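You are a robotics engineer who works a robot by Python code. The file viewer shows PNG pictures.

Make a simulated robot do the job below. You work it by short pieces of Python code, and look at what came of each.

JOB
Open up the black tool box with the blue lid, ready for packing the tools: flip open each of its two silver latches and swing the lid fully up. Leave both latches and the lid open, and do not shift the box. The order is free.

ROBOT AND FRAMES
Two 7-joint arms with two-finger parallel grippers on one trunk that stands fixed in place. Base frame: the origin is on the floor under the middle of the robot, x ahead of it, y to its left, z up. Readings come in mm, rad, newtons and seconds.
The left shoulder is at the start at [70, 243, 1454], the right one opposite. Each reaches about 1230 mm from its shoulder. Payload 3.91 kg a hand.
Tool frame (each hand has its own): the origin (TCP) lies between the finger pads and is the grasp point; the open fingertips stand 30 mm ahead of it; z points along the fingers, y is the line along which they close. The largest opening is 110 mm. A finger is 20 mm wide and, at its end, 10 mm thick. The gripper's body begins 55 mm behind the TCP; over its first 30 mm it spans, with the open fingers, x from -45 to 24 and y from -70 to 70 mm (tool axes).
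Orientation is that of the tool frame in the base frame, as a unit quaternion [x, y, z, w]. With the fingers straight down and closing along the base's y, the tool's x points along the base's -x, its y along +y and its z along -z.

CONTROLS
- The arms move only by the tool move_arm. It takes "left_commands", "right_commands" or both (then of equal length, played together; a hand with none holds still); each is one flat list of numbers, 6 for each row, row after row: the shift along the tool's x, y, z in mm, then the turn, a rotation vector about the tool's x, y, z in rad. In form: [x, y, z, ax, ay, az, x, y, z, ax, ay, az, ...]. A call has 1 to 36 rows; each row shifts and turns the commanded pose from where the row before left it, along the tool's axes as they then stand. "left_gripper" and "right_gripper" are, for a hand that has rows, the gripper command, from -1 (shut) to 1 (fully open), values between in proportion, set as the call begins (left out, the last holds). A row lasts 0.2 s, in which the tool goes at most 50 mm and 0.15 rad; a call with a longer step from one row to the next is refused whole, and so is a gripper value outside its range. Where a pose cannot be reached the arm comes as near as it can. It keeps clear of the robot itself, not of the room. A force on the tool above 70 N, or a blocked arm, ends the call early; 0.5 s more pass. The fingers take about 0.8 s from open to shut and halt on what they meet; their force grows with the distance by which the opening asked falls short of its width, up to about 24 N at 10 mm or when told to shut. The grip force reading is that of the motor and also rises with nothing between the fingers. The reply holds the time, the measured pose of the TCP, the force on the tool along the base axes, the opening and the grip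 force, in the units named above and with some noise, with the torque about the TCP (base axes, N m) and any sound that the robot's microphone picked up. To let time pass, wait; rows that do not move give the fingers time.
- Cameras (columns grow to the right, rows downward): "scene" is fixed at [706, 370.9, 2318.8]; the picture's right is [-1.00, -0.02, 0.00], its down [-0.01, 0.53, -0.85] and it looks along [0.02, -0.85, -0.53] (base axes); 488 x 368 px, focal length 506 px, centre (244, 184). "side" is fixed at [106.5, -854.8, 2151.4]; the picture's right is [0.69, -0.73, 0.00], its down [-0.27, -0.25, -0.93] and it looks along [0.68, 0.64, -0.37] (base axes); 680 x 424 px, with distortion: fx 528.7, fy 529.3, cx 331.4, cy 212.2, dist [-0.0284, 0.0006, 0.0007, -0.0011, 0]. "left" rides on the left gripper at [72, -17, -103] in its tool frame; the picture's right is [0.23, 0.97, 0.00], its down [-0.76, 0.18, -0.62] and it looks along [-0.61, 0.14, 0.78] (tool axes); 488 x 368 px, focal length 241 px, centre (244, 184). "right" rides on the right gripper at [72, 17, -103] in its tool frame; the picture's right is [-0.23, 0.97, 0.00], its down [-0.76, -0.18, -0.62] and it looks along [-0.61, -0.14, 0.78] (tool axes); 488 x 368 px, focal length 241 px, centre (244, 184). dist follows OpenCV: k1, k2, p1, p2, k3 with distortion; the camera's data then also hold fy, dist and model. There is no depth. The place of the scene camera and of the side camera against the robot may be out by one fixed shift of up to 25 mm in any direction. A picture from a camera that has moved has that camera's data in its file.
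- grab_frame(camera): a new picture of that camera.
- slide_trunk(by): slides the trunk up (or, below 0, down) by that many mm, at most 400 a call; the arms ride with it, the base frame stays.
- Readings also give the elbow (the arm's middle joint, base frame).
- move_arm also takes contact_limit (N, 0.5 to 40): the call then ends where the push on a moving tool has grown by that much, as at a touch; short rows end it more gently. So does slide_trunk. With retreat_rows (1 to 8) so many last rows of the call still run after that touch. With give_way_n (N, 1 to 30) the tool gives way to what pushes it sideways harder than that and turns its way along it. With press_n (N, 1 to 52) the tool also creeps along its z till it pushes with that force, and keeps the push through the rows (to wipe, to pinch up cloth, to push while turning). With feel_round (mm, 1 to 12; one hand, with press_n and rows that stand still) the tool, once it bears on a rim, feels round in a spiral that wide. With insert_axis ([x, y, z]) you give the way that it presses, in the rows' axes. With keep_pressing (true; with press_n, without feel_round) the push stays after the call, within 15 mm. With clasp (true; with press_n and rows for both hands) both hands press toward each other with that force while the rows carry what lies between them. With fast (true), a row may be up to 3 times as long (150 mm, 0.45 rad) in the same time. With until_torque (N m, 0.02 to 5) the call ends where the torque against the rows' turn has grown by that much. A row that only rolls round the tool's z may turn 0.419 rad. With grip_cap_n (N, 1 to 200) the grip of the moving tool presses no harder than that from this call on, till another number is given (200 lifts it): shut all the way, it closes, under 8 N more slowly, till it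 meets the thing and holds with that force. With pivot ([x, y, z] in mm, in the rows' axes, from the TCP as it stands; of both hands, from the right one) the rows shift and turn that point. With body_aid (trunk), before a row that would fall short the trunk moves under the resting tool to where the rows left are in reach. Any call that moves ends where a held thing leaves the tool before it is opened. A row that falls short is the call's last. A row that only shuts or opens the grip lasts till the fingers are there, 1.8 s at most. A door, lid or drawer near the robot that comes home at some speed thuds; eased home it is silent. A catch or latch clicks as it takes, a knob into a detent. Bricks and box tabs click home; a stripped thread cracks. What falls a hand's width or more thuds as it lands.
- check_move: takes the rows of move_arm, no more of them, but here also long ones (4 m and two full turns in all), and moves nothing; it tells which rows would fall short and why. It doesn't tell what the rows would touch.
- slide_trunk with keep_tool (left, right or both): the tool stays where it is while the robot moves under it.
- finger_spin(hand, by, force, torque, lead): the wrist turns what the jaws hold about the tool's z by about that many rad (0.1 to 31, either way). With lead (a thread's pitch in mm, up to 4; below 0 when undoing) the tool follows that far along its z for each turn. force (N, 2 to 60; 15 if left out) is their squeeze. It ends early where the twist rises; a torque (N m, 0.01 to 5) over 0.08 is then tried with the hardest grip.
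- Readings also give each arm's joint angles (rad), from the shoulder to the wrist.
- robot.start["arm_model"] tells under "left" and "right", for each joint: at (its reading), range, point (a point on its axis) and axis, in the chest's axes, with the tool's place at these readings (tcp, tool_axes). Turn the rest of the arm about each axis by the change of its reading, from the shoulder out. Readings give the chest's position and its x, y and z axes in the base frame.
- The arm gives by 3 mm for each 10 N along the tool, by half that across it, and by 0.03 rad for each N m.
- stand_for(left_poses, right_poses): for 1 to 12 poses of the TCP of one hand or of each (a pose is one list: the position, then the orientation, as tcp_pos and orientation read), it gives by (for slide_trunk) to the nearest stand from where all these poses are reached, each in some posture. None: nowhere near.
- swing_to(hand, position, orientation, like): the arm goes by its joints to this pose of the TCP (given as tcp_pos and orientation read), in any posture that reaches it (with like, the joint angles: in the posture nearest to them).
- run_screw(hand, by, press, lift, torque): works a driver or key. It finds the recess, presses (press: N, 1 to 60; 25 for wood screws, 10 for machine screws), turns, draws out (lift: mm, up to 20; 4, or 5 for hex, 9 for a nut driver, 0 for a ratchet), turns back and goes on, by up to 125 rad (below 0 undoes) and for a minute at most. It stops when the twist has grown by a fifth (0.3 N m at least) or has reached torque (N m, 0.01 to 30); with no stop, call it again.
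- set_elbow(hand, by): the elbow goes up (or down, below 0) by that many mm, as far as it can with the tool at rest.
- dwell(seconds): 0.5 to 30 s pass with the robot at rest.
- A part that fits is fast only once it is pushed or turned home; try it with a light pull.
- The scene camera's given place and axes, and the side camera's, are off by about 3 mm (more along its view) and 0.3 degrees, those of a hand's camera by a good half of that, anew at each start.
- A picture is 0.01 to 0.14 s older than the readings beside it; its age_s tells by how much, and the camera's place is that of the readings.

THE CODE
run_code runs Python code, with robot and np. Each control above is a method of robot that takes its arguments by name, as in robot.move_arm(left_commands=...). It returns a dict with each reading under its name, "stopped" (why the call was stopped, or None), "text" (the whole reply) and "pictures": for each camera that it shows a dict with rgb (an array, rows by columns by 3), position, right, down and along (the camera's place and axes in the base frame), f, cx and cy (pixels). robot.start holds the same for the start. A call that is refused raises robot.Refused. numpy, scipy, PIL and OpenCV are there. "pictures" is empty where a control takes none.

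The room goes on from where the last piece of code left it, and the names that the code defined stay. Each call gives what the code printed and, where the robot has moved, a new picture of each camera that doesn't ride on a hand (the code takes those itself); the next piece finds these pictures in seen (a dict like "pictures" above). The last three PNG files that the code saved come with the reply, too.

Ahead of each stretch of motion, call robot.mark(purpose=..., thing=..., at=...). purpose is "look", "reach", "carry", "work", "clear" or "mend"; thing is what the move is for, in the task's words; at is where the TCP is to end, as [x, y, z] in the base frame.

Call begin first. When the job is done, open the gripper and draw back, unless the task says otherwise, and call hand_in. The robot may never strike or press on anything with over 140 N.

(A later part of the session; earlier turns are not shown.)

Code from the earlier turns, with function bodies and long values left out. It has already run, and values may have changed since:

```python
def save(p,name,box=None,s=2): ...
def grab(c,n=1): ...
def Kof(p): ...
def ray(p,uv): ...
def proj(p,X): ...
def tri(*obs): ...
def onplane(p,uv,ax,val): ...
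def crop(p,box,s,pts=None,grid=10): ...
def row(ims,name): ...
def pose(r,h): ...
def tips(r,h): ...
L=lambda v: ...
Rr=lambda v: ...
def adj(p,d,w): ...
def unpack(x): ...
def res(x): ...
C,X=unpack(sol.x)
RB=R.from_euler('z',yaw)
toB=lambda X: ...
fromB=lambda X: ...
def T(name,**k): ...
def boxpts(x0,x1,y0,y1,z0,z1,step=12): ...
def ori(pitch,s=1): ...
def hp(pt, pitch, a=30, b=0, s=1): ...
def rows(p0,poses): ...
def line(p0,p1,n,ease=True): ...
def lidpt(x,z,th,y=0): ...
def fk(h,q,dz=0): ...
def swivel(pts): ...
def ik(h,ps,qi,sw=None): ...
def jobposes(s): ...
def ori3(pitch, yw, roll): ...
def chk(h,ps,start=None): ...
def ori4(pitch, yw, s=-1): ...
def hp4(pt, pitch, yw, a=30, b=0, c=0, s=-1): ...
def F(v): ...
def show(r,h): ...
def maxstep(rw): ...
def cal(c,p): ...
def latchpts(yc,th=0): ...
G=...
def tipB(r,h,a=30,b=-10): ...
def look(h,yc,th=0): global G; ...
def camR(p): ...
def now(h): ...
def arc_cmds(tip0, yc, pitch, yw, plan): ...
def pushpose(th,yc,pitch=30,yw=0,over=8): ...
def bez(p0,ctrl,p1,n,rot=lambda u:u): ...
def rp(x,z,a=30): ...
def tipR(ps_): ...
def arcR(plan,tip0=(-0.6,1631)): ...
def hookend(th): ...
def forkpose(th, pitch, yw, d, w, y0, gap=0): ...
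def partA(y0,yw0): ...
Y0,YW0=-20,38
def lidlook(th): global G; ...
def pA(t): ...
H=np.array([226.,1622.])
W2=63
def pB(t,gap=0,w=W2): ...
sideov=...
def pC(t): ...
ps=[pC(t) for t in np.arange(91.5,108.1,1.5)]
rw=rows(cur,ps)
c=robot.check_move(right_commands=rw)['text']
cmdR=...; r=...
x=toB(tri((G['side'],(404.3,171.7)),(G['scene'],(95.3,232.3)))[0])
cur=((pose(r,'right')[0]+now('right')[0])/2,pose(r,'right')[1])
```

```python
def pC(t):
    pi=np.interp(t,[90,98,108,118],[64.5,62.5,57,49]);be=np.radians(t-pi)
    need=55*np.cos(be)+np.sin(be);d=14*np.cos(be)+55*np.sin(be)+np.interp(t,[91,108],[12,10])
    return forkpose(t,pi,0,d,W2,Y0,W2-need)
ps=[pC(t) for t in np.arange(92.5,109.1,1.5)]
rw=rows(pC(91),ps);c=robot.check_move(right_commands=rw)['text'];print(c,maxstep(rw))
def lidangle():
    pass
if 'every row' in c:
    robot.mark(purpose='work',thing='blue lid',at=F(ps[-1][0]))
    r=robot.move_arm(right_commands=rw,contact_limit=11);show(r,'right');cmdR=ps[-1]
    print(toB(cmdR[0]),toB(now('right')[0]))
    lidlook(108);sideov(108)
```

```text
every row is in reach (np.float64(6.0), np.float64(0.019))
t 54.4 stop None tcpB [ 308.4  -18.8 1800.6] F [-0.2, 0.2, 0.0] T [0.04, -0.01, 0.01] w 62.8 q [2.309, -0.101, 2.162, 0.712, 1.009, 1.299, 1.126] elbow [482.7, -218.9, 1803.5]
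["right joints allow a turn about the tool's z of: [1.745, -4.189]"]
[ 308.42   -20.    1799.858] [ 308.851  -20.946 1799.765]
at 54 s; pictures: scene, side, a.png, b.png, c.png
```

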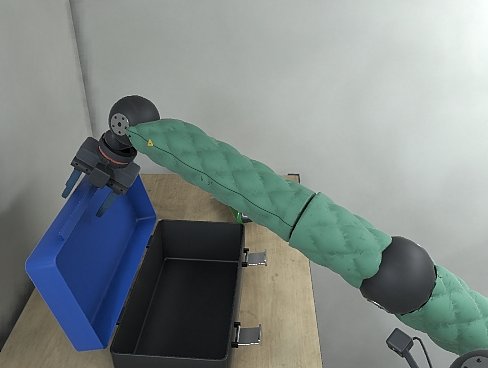

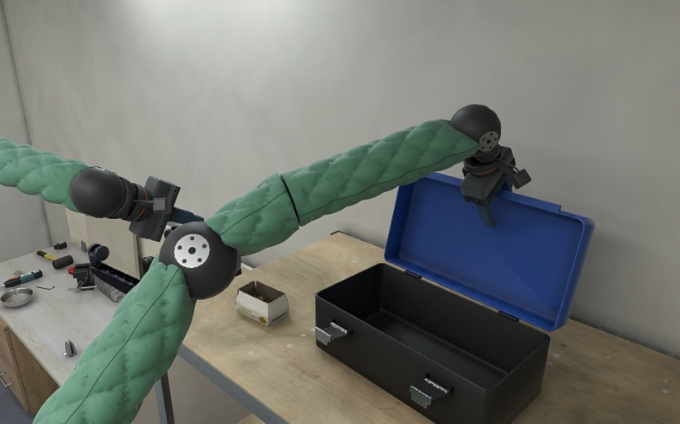

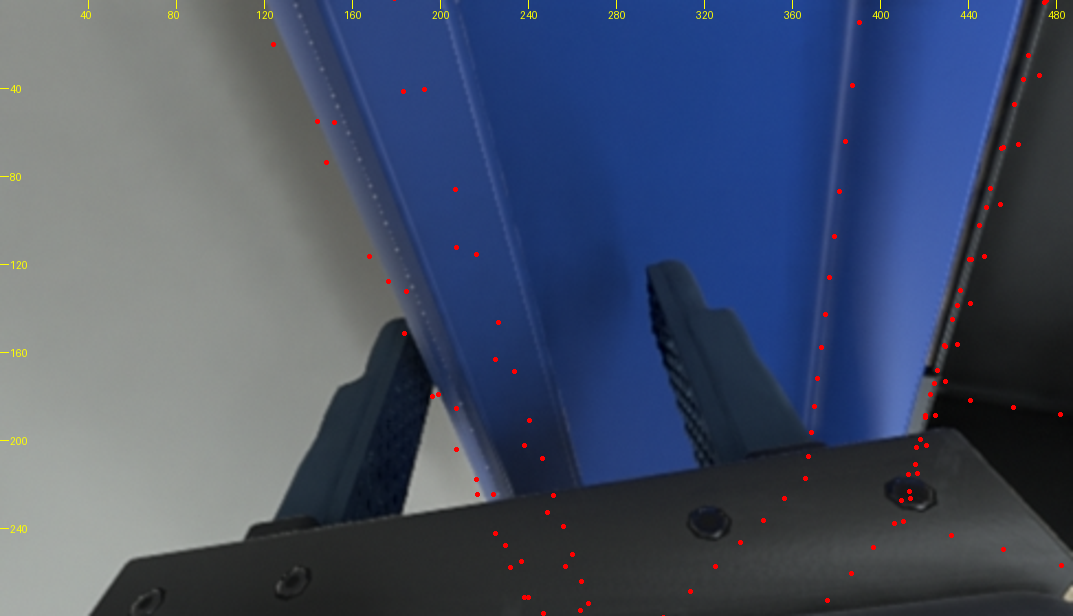

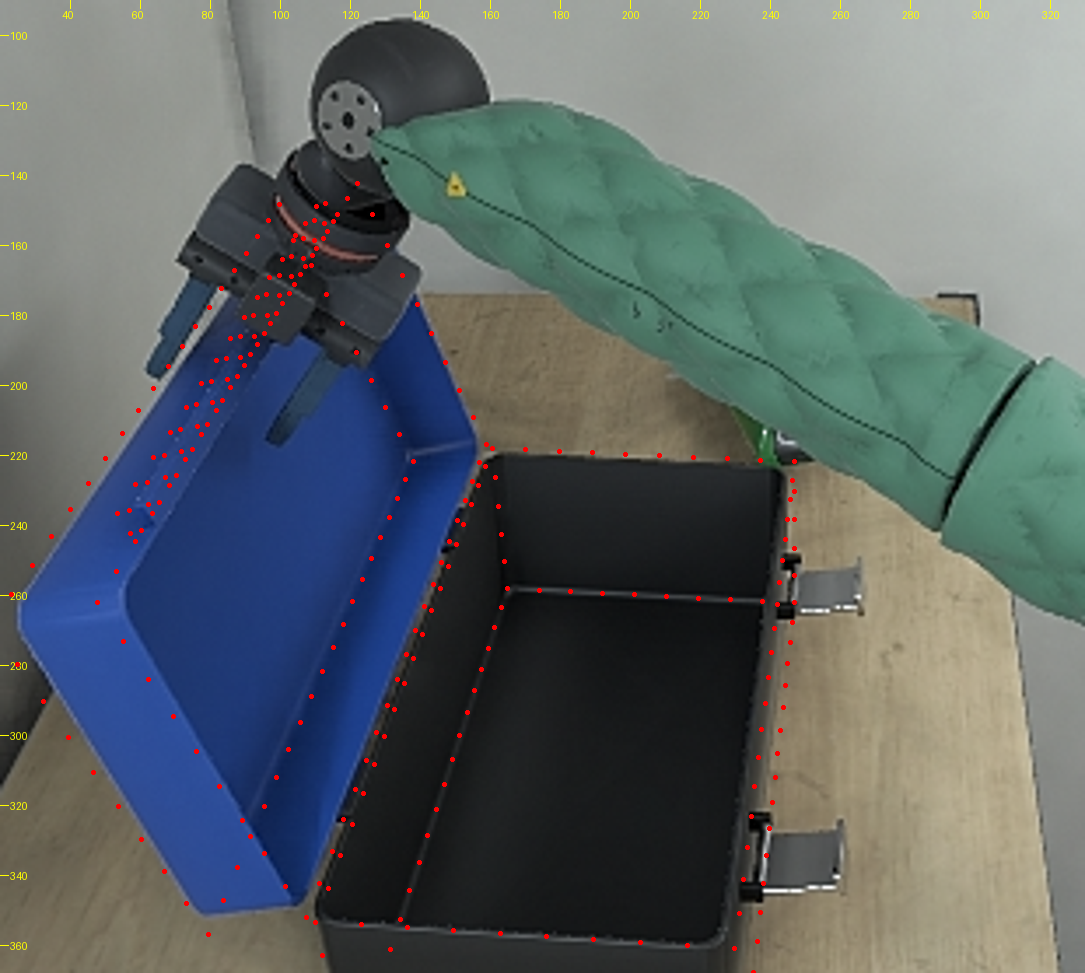

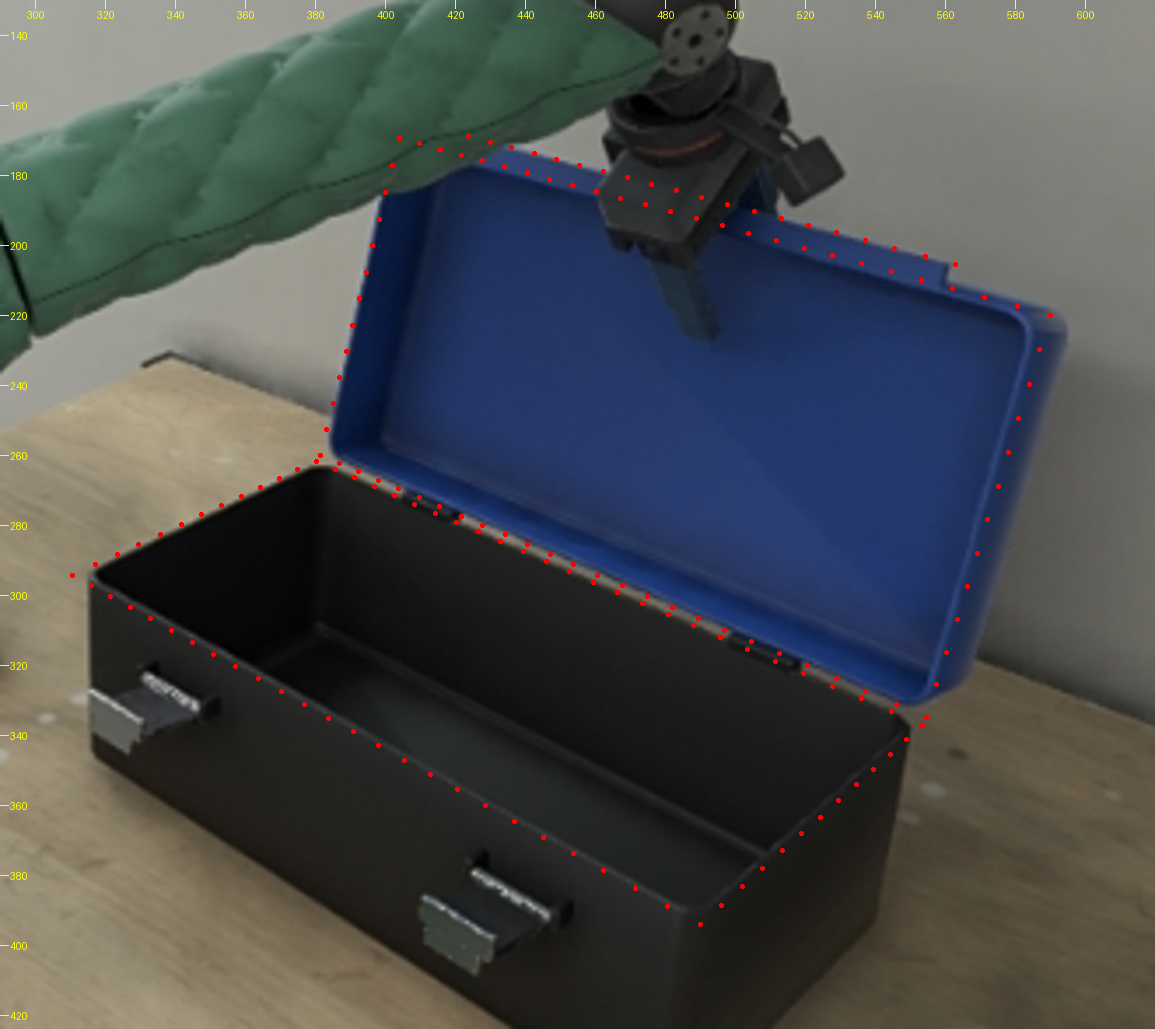

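```python
G={c:cal(c,grab(c,5)) for c in('scene','side','right')}
row([crop(G['scene'],(40,165,110,255),9),crop(G['right'],(150,120,260,240),6.5)],'a.png')
cur=((pose(r,'right')[0]+now('right')[0])/2,pose(r,'right')[1])
def onY(p,uv,y):
    o,v=ray(p,uv);o=toB(o);v=RB.inv().apply(v);return o+v*(y-o[1])/v[1]
for c,uv,y in[('side',(561,205.3),-150),('scene',(61,233.5),150)]:
    x=onY(G[c],uv,y);print(x,np.hypot(x[0]-H[0],x[2]-H[1]),np.degrees(np.arctan2(x[2]-H[1],H[0]-x[0])))
for th in(105,106,107,108):
    print(th,[cur[1].inv().apply(fromB(lidpt(a,b,th,Y0))-cur[0]).round(1) for a,b in[(19,1677),(6,1622),(21,1622)]])
row([crop(C['scene'],(200,235,280,368),7),crop(G['scene'],(200,235,280,368),7)],'b.png')
```

```text
[ 285.685 -150.    1835.754] 221.93029975616784 105.60084403006385
[ 286.747  150.    1838.279] 224.6482061919238 105.688561783706
105 [array([  0.1, -24.1,   7.4]), array([  0. ,   1.8, -42.8]), array([  0.1,  13.2, -33.1])]
106 [array([  0.1, -25.7,  10.8]), array([  0. ,  -0.7, -39.9]), array([  0.1,  10.9, -30.3])]
107 [array([  0.1, -27.3,  14.2]), array([  0. ,  -3.1, -36.9]), array([  0.1,   8.6, -27.5])]
108 [array([  0.1, -28.7,  17.6]), array([  0. ,  -5.5, -33.9]), array([  0.1,   6.4, -24.7])]
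at 54 s; pictures: a.png, b.png
```

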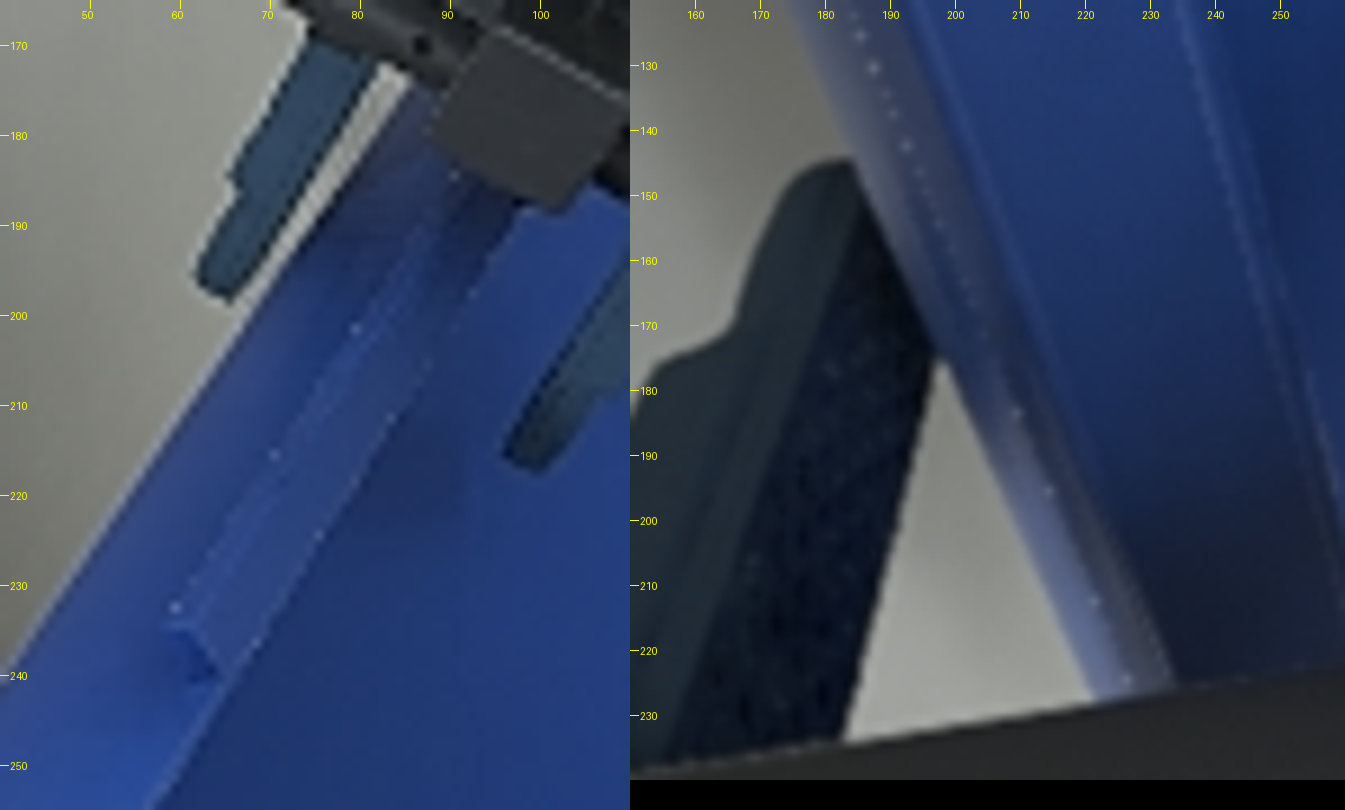

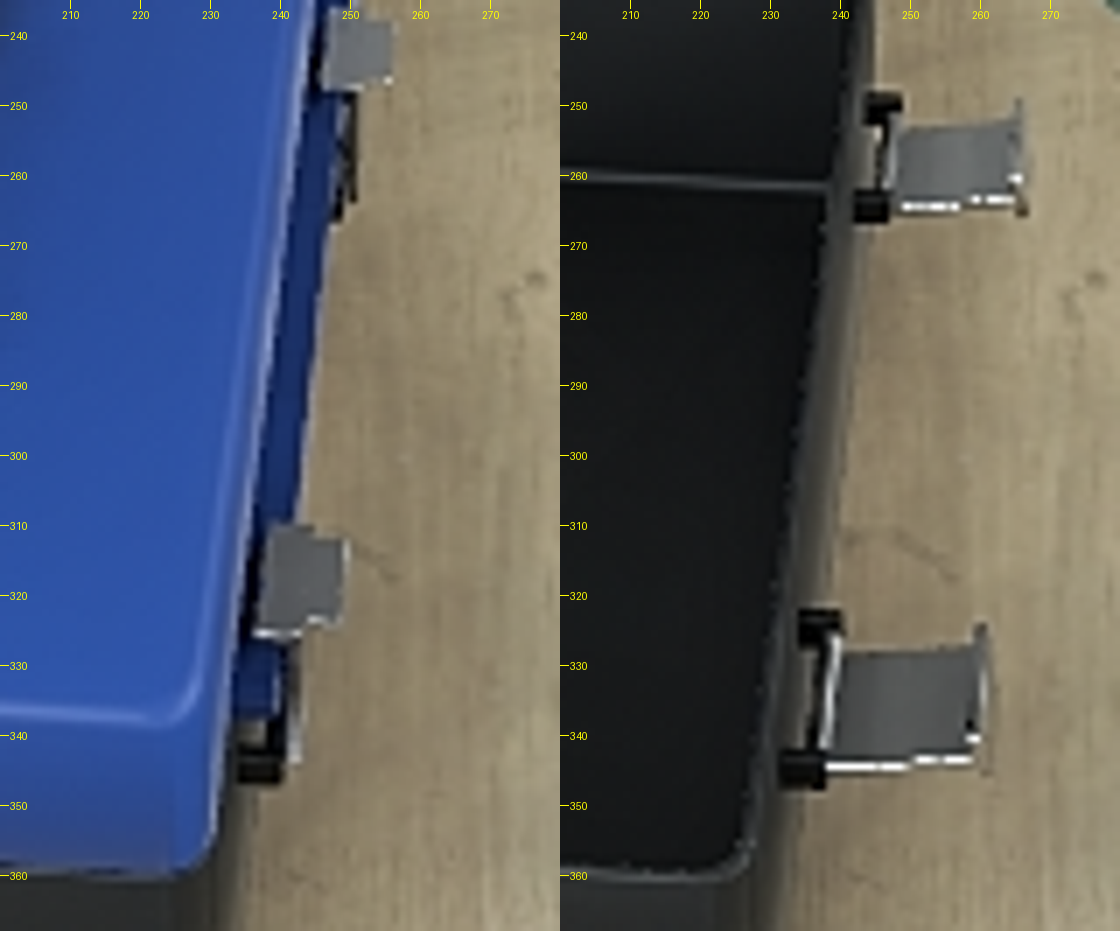

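```python
end=(np.array([810.,-500,1930]),cur[1])
ps=bez(cur,[cur[0]+cur[1].apply([0,0,-90]),cur[0]+cur[1].apply([0,0,-150])],end,18)
rw=rows(cur,ps);c=robot.check_move(right_commands=rw)['text'];print(c,maxstep(rw))
print([cur[1].inv().apply(p[0]-cur[0]).round(1) for p in ps[:7]])
if 'every row' in c:
    robot.mark(purpose='clear',thing='blue lid',at=F(end[0]))
    r=robot.move_arm(right_commands=rw,right_gripper=1,left_commands=[0.]*len(rw),left_gripper=1);show(r,'right');show(r,'left')
    lidlook(105);sideov(105)
```

```text
every row is in reach (np.float64(23.7), np.float64(0.0))
[array([ 0. ,  0. , -2.4]), array([ 0. ,  0. , -9.2]), array([  0. ,   0. , -19.5]), array([  0.2,   0.2, -32.7]), array([  0.6,   0.7, -48.1]), array([  1.4,   1.9, -64.9]), array([  3.1,   4.2, -82.6])]
t 59.1 stop None tcpB [  87.  -101.6 1930.4] F [0.5, -0.3, -0.6] T [0.02, 0.0, -0.02] w 109.8 q [2.641, -0.183, 2.096, 1.107, 0.946, 1.41, 0.864] elbow [343.1, -175.6, 1916.6]
["left joints allow a turn about the tool's z of: [2.793, -3.142]", "right joints allow a turn about the tool's z of: [2.094, -4.014]"]
t 59.1 stop None tcpB [-122.6  405.6 1760. ] F [1.0, -0.5, 0.0] T [0.03, 0.01, -0.03] w 109.9 q [2.66, 0.572, -1.876, 2.07, -1.682, 1.258, -0.091] elbow [303.8, 503.6, 1870.1]
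["left joints allow a turn about the tool's z of: [2.793, -3.142]", "right joints allow a turn about the tool's z of: [2.094, -4.014]"]
at 59 s; pictures: scene, side, a.png, b.png, c.png
```

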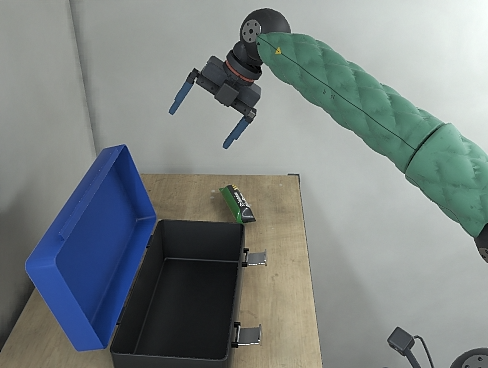

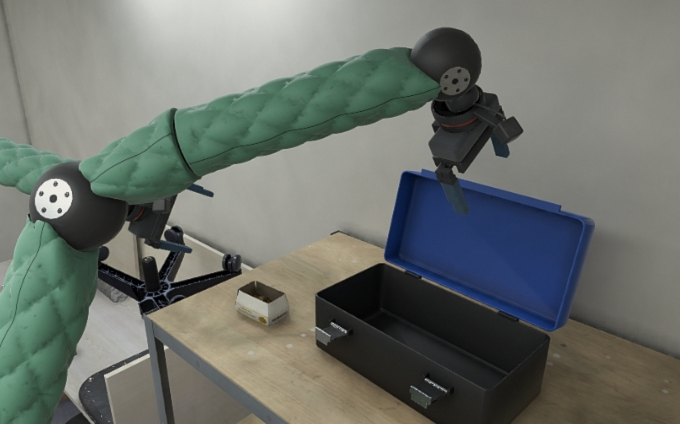

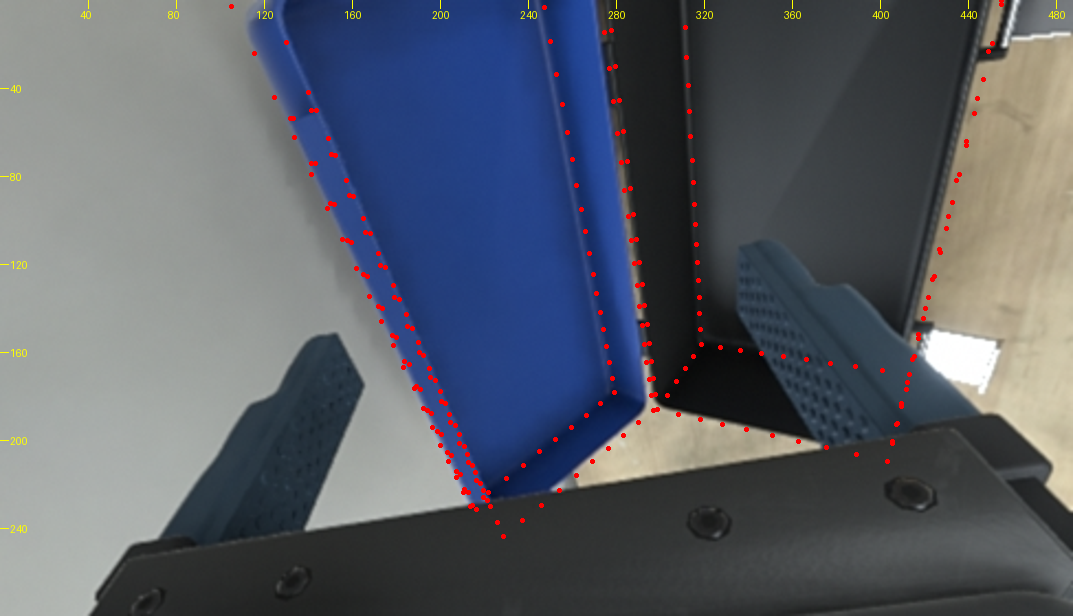

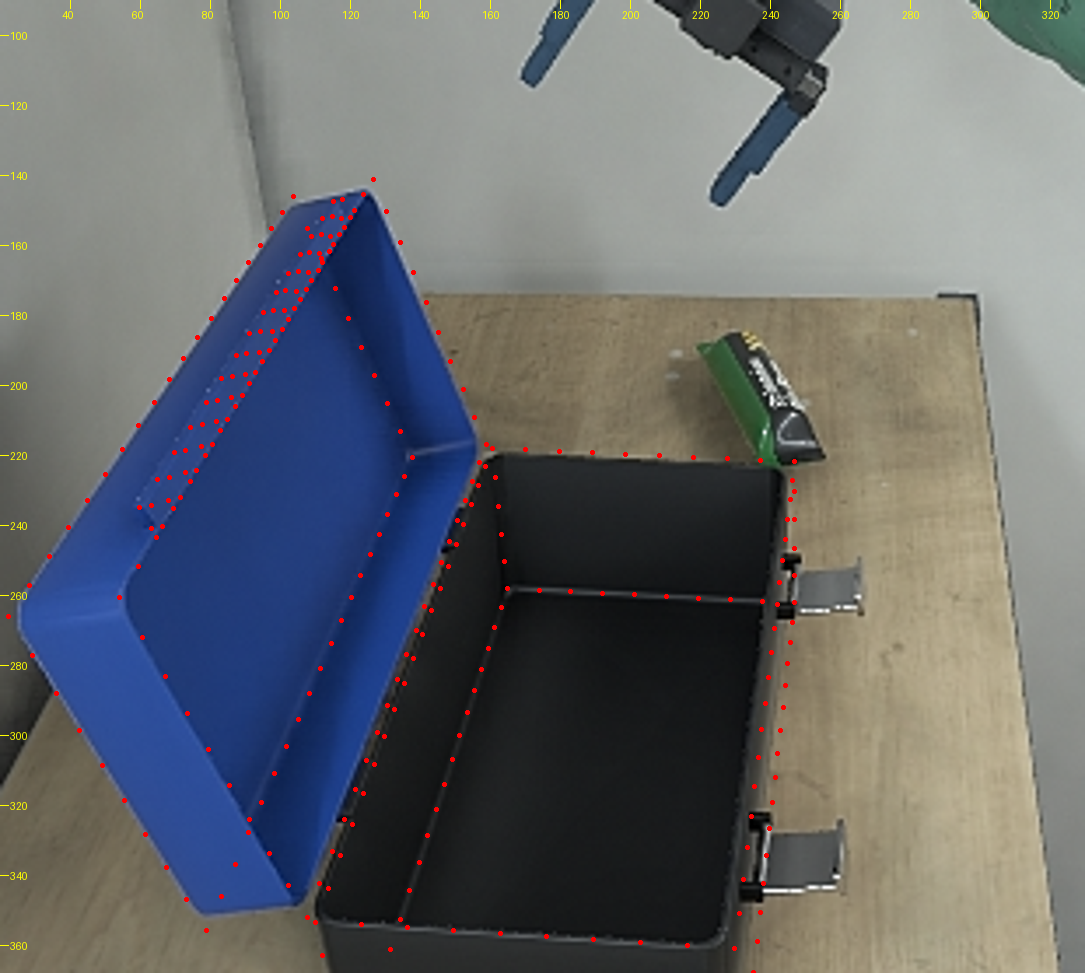

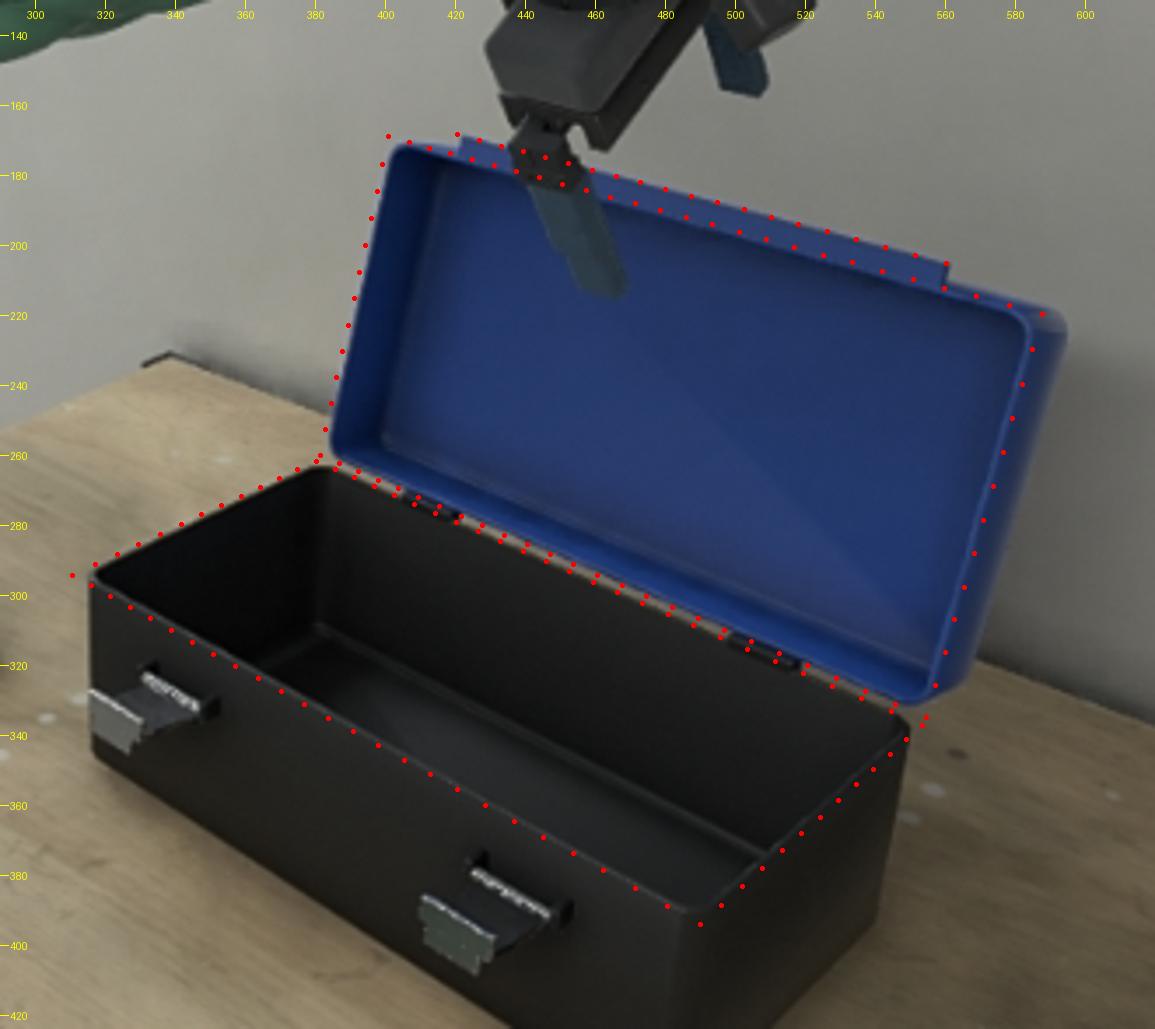

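Request:
hand_in()

```text
Handed in.
```

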